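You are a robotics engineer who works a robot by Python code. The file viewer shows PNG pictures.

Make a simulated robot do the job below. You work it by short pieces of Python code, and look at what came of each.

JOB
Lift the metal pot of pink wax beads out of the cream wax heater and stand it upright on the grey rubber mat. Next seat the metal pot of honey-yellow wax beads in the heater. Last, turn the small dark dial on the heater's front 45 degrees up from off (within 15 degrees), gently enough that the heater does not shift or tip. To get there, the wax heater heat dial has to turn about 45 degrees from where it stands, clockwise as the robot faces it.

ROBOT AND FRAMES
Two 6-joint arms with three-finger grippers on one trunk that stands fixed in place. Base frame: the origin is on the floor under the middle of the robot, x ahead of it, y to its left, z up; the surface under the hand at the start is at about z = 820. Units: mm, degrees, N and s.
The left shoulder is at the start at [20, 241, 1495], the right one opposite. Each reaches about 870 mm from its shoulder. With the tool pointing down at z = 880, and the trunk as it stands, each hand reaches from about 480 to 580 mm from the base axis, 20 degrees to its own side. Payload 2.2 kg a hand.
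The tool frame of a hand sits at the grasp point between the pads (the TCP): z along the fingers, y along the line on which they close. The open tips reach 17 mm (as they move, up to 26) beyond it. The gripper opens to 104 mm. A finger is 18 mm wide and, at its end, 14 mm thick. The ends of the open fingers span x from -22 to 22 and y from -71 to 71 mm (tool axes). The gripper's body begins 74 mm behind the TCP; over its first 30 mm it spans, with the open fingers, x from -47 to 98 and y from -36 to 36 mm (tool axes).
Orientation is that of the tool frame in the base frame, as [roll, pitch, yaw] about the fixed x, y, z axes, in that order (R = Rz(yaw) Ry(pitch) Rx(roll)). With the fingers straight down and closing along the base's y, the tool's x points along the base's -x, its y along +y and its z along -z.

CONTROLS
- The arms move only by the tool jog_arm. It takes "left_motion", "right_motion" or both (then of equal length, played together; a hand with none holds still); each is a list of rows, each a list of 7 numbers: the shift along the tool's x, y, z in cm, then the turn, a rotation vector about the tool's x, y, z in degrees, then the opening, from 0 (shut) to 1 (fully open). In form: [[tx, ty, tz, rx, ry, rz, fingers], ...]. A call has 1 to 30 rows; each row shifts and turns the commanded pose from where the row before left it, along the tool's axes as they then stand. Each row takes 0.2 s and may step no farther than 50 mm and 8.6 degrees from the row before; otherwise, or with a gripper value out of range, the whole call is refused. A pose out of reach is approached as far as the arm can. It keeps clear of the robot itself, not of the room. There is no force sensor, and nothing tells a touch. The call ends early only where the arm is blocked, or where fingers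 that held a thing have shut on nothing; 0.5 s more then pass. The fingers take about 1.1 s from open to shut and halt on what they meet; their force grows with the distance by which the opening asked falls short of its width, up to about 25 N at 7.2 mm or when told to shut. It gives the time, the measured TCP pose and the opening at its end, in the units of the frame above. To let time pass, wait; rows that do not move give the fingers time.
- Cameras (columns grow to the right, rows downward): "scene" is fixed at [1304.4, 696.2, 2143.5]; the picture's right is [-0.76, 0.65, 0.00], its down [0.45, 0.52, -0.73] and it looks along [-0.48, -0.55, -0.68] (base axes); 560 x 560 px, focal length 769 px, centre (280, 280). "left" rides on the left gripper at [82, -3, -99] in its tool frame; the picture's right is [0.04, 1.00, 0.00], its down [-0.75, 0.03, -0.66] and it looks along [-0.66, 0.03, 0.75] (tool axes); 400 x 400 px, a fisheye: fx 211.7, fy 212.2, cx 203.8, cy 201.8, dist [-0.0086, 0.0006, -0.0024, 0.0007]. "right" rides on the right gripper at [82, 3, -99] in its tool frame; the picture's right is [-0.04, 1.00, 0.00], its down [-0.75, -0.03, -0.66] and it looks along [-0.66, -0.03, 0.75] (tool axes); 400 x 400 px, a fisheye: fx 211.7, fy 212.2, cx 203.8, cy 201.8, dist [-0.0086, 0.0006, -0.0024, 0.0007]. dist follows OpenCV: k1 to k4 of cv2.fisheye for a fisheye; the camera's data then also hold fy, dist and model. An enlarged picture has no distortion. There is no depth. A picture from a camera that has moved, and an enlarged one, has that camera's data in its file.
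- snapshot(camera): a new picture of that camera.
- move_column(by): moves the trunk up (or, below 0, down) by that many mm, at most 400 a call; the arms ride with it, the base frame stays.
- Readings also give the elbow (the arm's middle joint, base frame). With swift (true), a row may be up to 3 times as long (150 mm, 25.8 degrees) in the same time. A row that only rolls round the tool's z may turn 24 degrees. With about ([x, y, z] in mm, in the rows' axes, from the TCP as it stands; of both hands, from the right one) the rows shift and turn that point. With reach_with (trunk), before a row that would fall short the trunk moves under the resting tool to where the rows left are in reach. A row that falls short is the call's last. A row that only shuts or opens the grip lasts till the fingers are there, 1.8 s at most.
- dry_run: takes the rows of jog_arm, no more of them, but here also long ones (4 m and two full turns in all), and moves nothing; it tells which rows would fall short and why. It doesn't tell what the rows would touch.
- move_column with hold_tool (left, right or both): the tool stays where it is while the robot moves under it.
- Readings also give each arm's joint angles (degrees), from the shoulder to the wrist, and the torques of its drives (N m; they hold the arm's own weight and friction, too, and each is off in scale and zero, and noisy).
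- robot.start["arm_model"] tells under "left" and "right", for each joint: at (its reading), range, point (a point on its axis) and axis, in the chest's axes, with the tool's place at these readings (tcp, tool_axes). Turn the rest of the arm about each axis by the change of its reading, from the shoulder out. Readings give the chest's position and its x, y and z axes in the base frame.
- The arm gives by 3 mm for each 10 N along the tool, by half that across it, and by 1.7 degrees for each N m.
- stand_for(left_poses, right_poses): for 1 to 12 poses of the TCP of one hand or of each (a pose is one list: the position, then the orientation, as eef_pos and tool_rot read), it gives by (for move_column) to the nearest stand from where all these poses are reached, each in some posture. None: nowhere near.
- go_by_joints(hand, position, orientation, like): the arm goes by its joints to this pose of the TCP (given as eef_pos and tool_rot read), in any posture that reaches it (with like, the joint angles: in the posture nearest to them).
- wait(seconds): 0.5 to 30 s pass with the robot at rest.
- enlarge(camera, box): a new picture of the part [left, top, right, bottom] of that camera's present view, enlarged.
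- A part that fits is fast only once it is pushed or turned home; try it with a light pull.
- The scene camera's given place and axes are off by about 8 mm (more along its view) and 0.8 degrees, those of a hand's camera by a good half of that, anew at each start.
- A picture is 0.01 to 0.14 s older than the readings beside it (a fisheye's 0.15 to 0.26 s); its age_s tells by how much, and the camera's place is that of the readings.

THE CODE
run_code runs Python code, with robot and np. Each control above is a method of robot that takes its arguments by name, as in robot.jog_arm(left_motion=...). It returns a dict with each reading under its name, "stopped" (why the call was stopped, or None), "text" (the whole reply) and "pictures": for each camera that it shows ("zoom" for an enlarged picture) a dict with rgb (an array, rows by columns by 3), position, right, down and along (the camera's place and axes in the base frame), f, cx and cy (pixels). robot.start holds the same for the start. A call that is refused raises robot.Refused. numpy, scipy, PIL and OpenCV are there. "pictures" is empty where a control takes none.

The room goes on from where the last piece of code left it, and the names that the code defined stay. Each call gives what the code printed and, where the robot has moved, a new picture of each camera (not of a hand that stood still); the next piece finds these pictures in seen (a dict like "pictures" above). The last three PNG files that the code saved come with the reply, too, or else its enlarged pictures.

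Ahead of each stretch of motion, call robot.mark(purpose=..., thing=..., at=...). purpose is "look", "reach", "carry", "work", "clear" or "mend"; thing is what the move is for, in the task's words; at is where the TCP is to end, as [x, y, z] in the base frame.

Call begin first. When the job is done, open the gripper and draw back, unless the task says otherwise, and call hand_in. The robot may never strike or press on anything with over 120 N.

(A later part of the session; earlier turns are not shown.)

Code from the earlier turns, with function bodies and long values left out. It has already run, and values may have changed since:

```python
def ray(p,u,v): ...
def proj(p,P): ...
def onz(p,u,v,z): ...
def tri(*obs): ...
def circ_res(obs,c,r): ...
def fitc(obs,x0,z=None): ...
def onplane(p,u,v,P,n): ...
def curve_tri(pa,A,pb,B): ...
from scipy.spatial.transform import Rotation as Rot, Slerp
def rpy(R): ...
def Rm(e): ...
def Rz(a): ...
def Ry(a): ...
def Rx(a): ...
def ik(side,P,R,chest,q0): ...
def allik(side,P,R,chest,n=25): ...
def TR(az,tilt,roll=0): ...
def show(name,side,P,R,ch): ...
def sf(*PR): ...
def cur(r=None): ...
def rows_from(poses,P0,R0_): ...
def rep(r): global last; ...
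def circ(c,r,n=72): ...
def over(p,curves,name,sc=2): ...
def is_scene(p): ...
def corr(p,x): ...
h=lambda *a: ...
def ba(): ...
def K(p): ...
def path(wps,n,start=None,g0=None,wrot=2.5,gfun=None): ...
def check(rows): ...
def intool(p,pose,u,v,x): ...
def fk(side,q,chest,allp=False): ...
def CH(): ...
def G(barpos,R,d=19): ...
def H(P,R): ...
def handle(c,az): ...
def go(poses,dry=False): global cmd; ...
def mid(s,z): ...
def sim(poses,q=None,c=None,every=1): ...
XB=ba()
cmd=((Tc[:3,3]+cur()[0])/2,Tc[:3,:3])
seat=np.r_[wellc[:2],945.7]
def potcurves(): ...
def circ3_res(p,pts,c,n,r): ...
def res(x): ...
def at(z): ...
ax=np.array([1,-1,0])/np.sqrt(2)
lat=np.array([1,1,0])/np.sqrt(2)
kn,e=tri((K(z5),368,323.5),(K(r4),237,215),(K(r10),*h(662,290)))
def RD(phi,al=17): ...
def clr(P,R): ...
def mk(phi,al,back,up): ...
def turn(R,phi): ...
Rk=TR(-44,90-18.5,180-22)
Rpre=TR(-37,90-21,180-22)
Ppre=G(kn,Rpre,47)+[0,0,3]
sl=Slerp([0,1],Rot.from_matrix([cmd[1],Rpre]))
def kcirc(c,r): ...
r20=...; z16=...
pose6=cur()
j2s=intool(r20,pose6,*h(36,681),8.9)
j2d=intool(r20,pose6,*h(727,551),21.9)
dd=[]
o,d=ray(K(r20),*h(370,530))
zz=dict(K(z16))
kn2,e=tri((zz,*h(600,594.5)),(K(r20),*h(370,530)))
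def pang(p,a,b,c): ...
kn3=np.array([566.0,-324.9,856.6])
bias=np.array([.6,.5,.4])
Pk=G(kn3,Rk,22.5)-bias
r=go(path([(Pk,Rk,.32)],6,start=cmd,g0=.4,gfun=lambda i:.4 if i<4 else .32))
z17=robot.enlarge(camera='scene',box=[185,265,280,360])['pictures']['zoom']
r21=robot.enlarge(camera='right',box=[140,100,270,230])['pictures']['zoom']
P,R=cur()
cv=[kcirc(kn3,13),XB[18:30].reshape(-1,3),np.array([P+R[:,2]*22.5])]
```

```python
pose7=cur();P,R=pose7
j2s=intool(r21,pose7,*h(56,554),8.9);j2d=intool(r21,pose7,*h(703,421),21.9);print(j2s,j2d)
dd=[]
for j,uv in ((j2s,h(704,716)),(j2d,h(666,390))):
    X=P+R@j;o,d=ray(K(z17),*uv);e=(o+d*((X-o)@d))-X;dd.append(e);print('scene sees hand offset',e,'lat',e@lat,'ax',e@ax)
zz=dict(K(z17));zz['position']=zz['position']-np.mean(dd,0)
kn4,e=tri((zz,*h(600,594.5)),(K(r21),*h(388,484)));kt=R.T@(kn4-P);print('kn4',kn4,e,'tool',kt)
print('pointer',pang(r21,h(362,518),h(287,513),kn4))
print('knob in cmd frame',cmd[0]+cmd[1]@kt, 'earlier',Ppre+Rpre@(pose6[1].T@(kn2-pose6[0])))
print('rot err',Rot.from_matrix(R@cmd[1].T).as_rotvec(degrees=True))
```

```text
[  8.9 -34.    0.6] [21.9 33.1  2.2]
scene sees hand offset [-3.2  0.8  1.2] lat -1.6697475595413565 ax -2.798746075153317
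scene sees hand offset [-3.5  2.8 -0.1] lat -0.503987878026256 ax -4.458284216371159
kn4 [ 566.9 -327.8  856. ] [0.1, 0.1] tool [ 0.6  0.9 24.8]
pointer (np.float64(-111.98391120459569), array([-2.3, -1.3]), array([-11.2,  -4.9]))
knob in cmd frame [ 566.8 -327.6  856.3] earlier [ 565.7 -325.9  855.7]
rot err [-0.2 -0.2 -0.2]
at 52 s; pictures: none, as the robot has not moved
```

```python
piv=kn3-bias-0.5*lat+[0,0,.4];Pk=G(piv,Rk,22.5)
robot.mark(purpose='reach',thing='wax heater heat dial',at=Pk.tolist())
r=go([(Pk,Rk,.195),(Pk,Rk,.195),(Pk,Rk,.195)])
z18=robot.enlarge(camera='scene',box=[185,265,280,360])['pictures']['zoom']
r22=robot.enlarge(camera='right',box=[140,100,270,230])['pictures']['zoom']
over(K(z18),[XB[18:30].reshape(-1,3)],'a.png');over(K(r22),[],'b.png')
```

```text
max step [0.6 0. ] 3
{'stopped': None, 'time_s': 53.1, 'right_eef_pos': [549.2, -311.5, 863.9], 'right_tool_rot': [131.5, -61.6, 7.8], 'right_opening': 25.6, 'right_joint angles': [13.4, -7.3, 0.0, 52.9, -94.5, -45.9, -96.6], 'right_joint torques': [15.85, -3.32, 0.09, 8.71, -1.23, 0.2, -0.09], 'chest position': [0.5, 0.6, 1409.4]}
err [-0.5 -0.6  0.2]
at 53 s; pictures: scene, right, a.png, b.png
```

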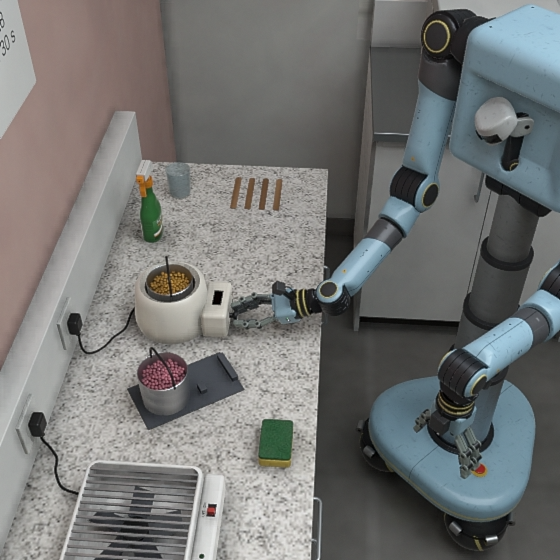

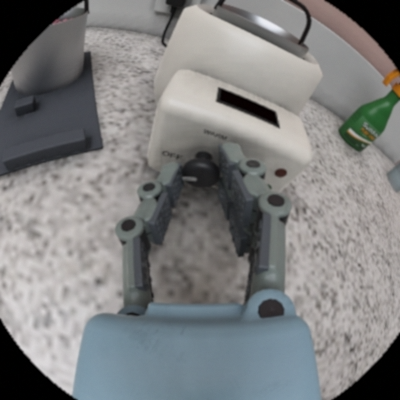

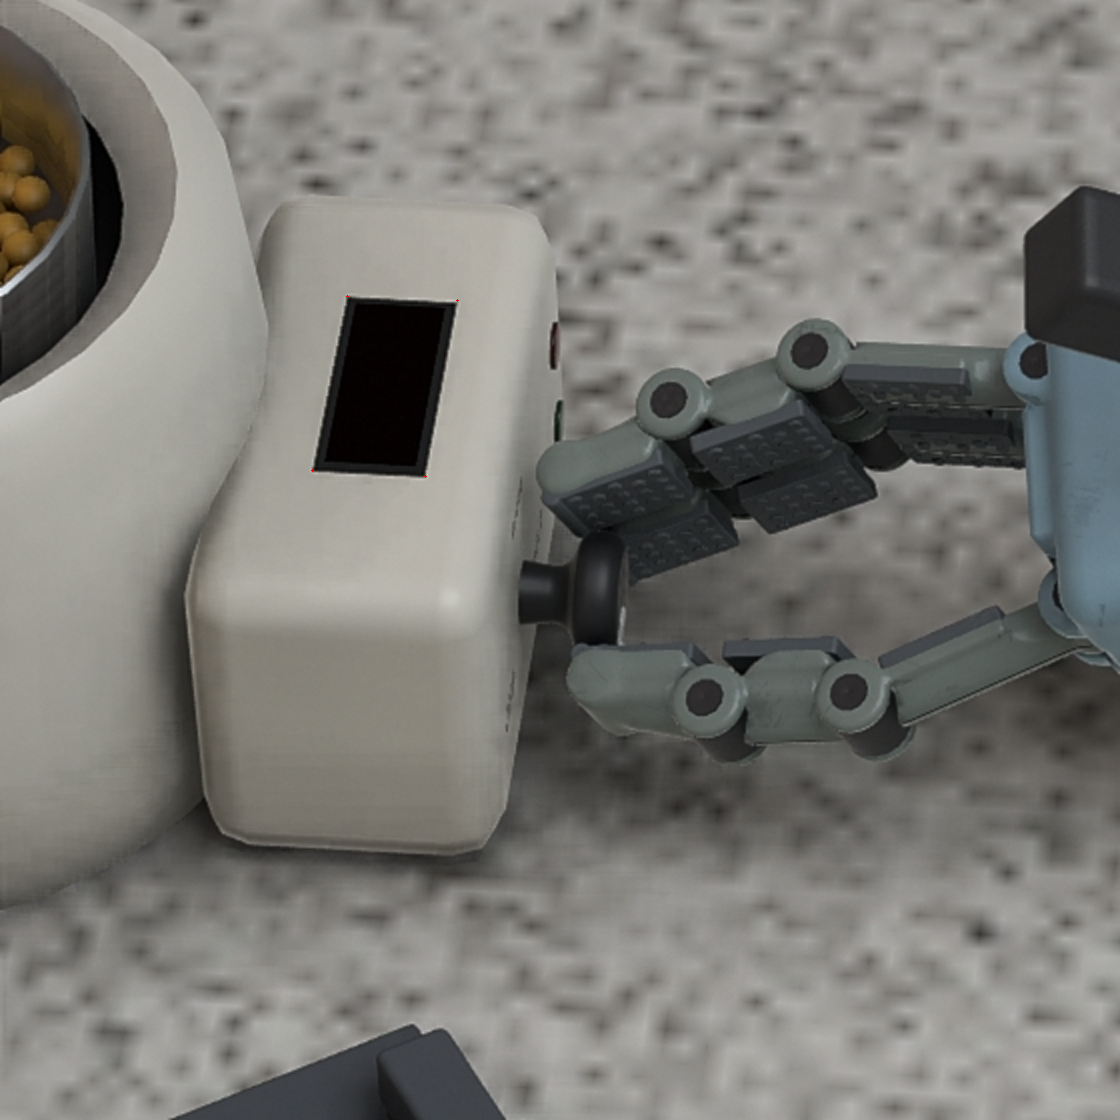

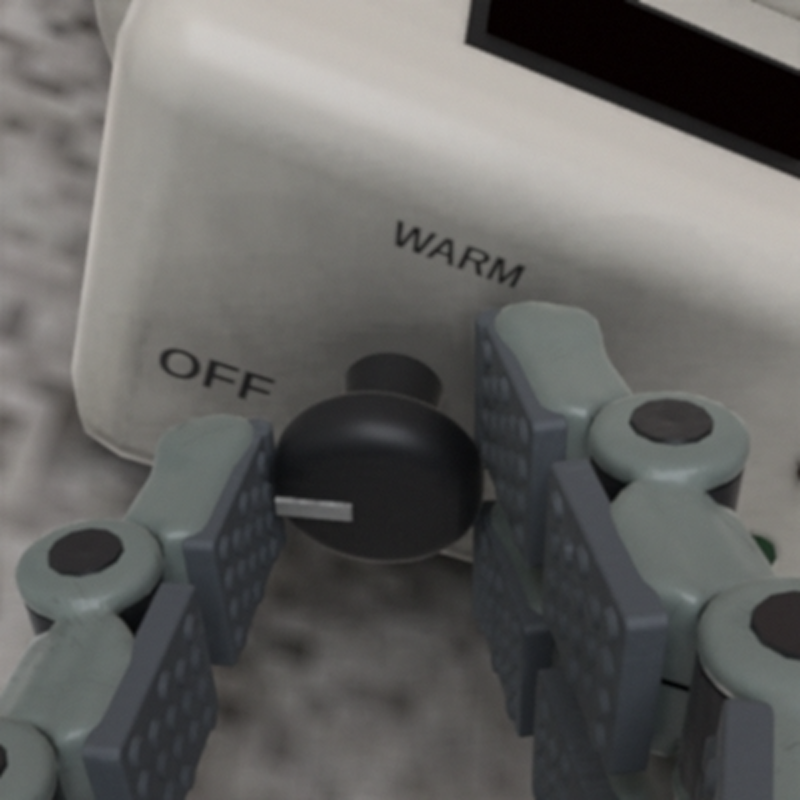

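```python
pose8=cur()
n=14;ss=(1-np.cos(np.pi*np.arange(1,n+1)/n))/2
piv2=piv-0.7*lat+[0,0,.2]
poses=[(G(piv2,turn(Rk,45.5*s),22.5),turn(Rk,45.5*s),.195) for s in ss]
robot.mark(purpose='work',thing='wax heater heat dial',at=poses[-1][0].tolist())
r=go(poses)
z19=robot.enlarge(camera='scene',box=[185,265,280,360])['pictures']['zoom']
r23=robot.enlarge(camera='right',box=[140,100,270,230])['pictures']['zoom']
over(K(z19),[XB[18:30].reshape(-1,3)],'a.png');over(K(r23),[],'b.png')
print(Rot.from_matrix(cur()[1]@pose8[1].T).as_rotvec(degrees=True)@ax)
```

```text
max step [0.8 5.1] 14
{'stopped': None, 'time_s': 56.2, 'right_eef_pos': [546.3, -314.4, 860.3], 'right_tool_rot': [-117.0, -62.6, -96.3], 'right_opening': 25.6, 'right_joint angles': [8.1, -3.4, 0.0, 55.6, -112.6, -34.0, -35.2], 'right_joint torques': [12.4, 1.48, 0.16, 8.28, -0.58, -1.57, 0.05], 'chest position': [0.8, 1.2, 1409.4]}
err [ 0.6  0.5 -1.2]
45.5134487283175
at 56 s; pictures: scene, right, a.png, b.png
```

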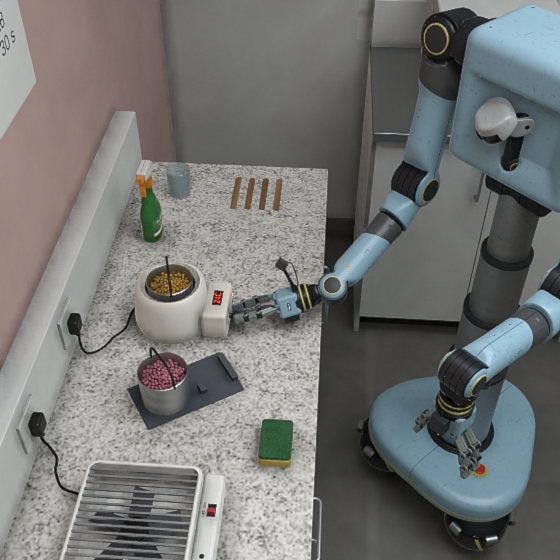

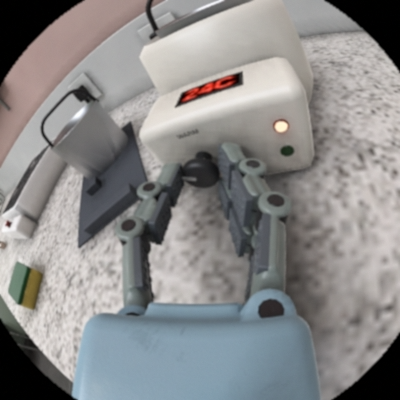

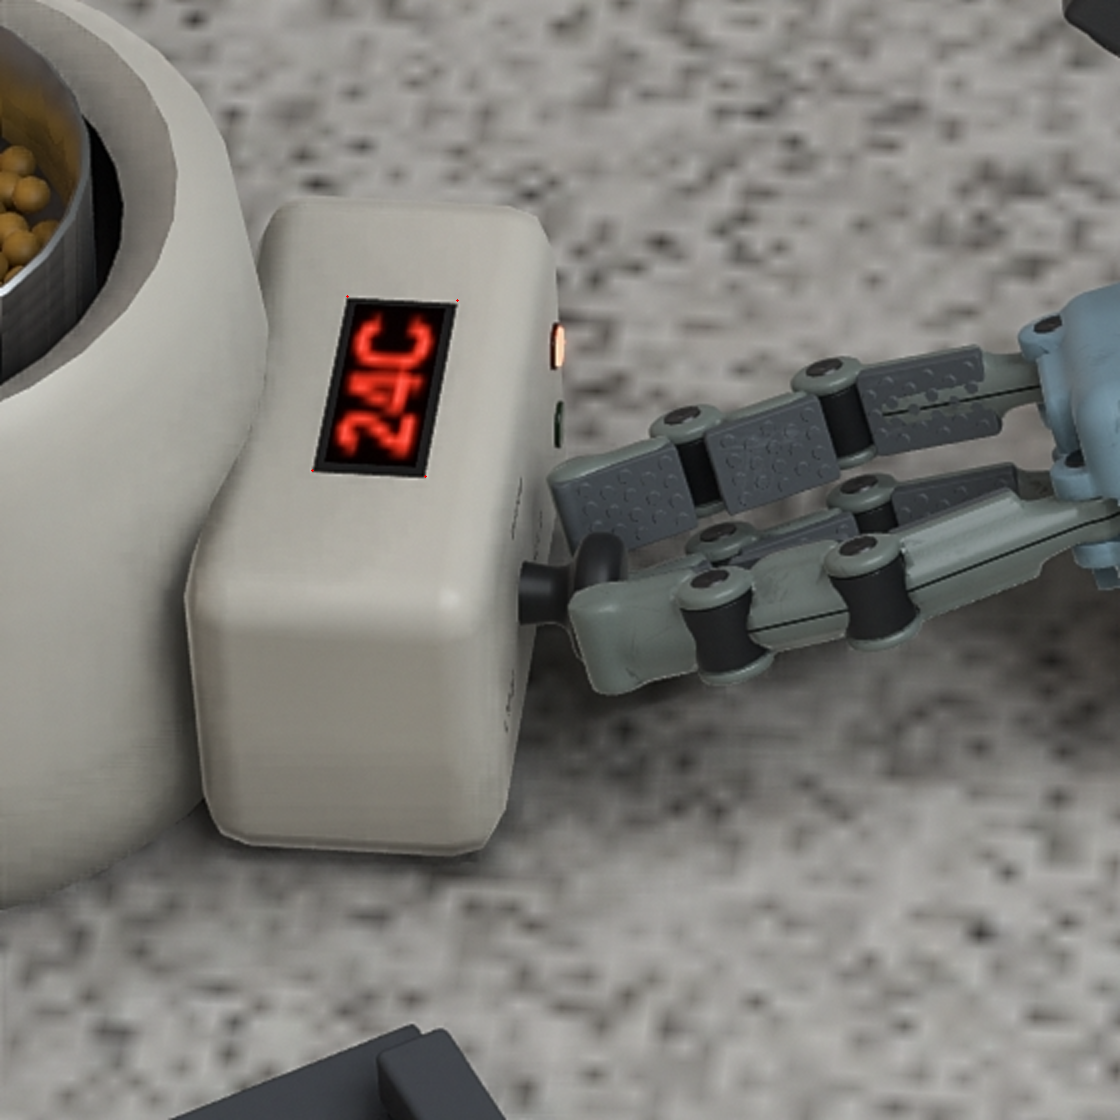

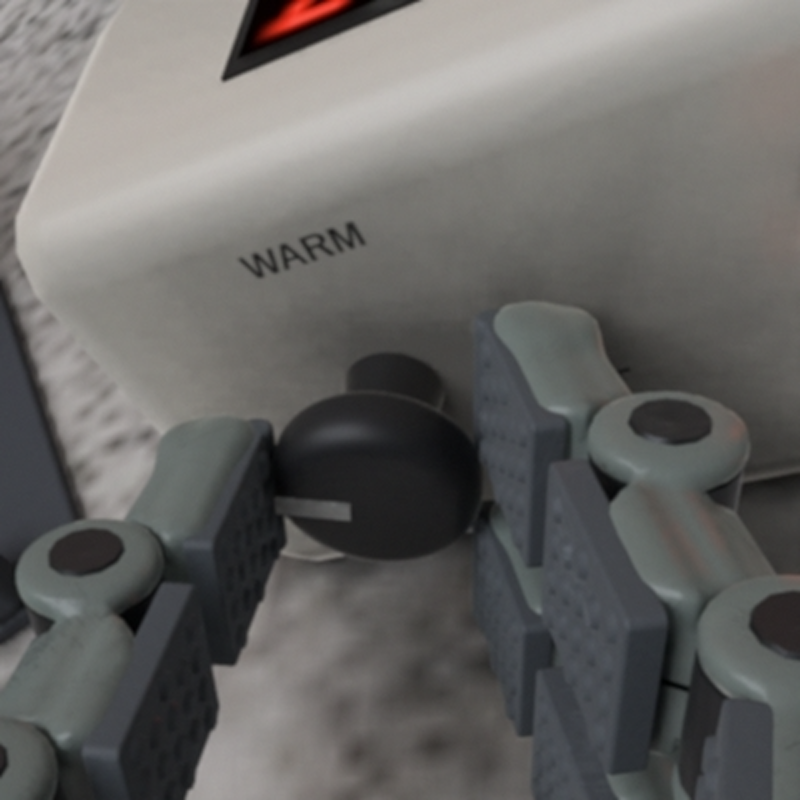

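```python
Re=cmd[1];P1=cmd[0]-22*Re[:,2];P2=np.array([485,-300,935.])
poses=[(cmd[0],Re,.34),(cmd[0],Re,.34)]+path([(P1,Re,.34),(P2,TR(-25,68,180+20),.6)],9,start=cmd,g0=.34)
robot.mark(purpose='clear',thing='wax heater heat dial',at=P2.tolist())
r=go(poses)
z20=robot.enlarge(camera='scene',box=[105,240,305,440])['pictures']['zoom']
u0=proj(K(robot.snapshot(camera='right')['pictures']['right']),kn);print(u0)
r24=robot.enlarge(camera='right',box=[int(u0[0]-35),int(u0[1]-35),int(u0[0]+35),int(u0[1]+35)])['pictures']['zoom']
over(K(z20),[XB[18:30].reshape(-1,3),circ(seat,53)],'a.png');over(K(r24),[],'b.png')
```

```text
max step [17.7  2.9] 11
{'stopped': None, 'time_s': 59.1, 'right_eef_pos': [484.0, -298.1, 934.6], 'right_tool_rot': [-140.0, -60.3, -69.2], 'right_opening': 61.1, 'right_joint angles': [-9.6, -4.2, 0.0, 95.9, -54.5, -30.1, -103.8], 'right_joint torques': [7.51, -0.15, 0.12, 9.6, -0.63, 0.86, -0.01], 'chest position': [0.8, 1.0, 1409.4]}
err [-1.   1.9 -0.4]
[208.7 165.3]
at 59 s; pictures: scene, right, a.png, b.png
```

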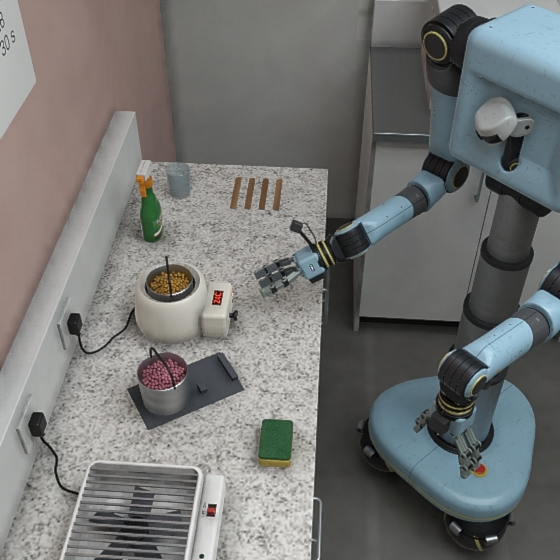

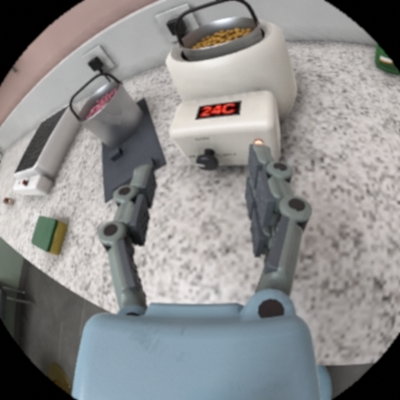

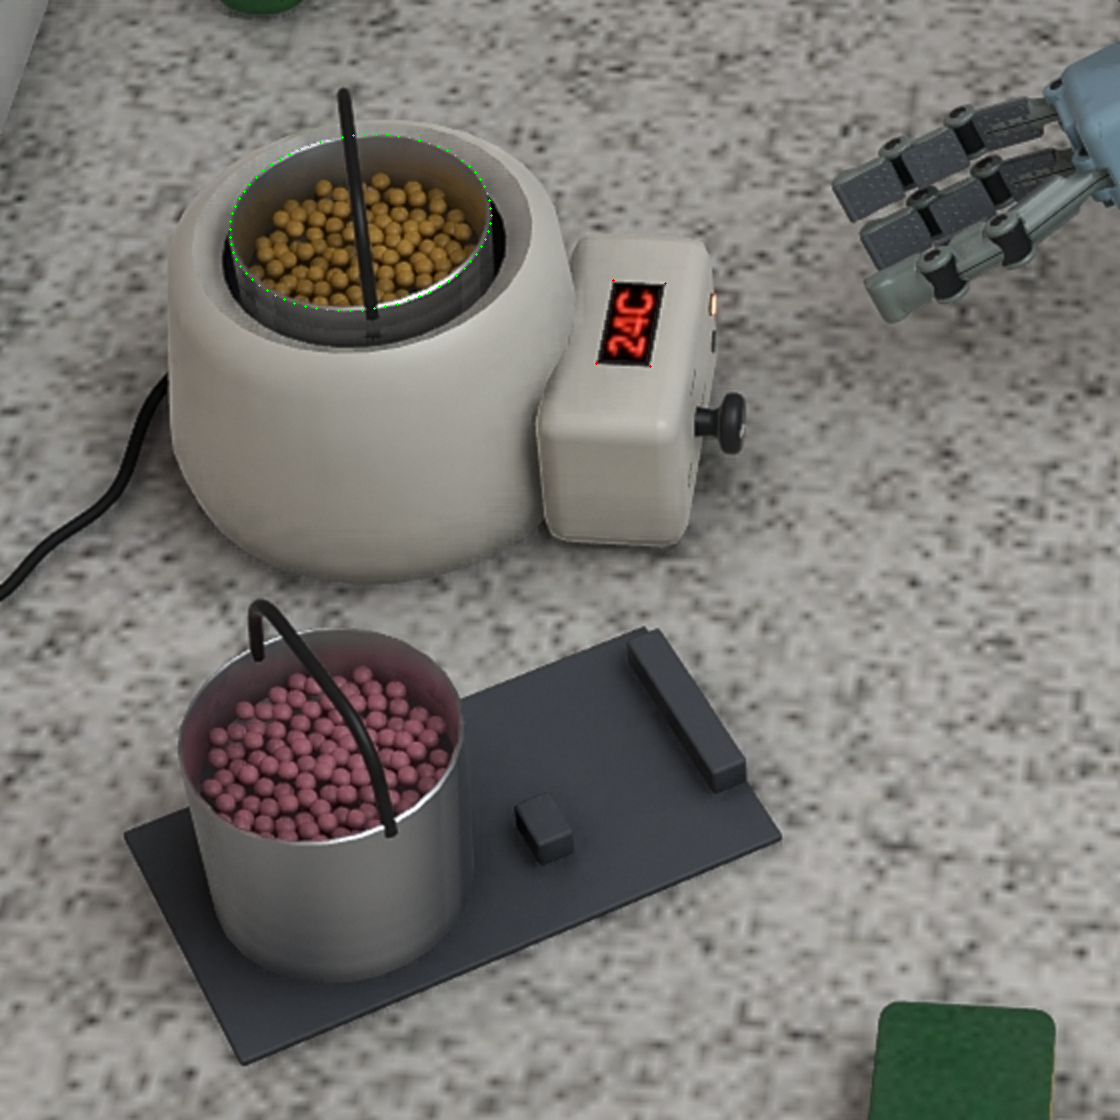

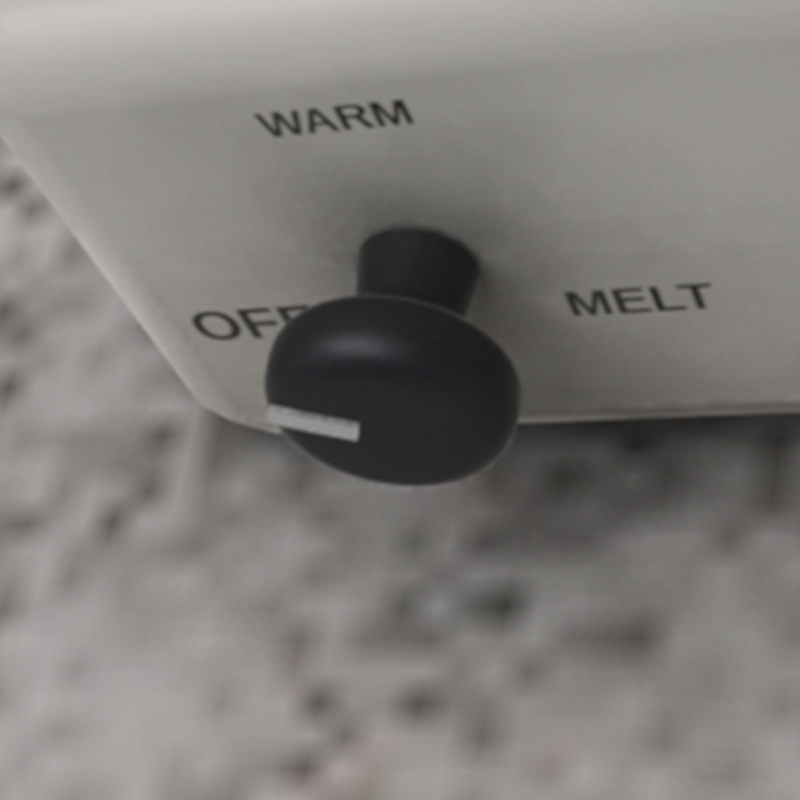

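```python
a=pang(r24,h(360,432),h(269,414),kn)[0];print('pointer',a,'turned',a+112)
```

```text
pointer -64.93106713986035 turned 47.068932860139654
at 59 s; pictures: none, as the robot has not moved
```

Request:
hand_in()

```text
Handed in.
```

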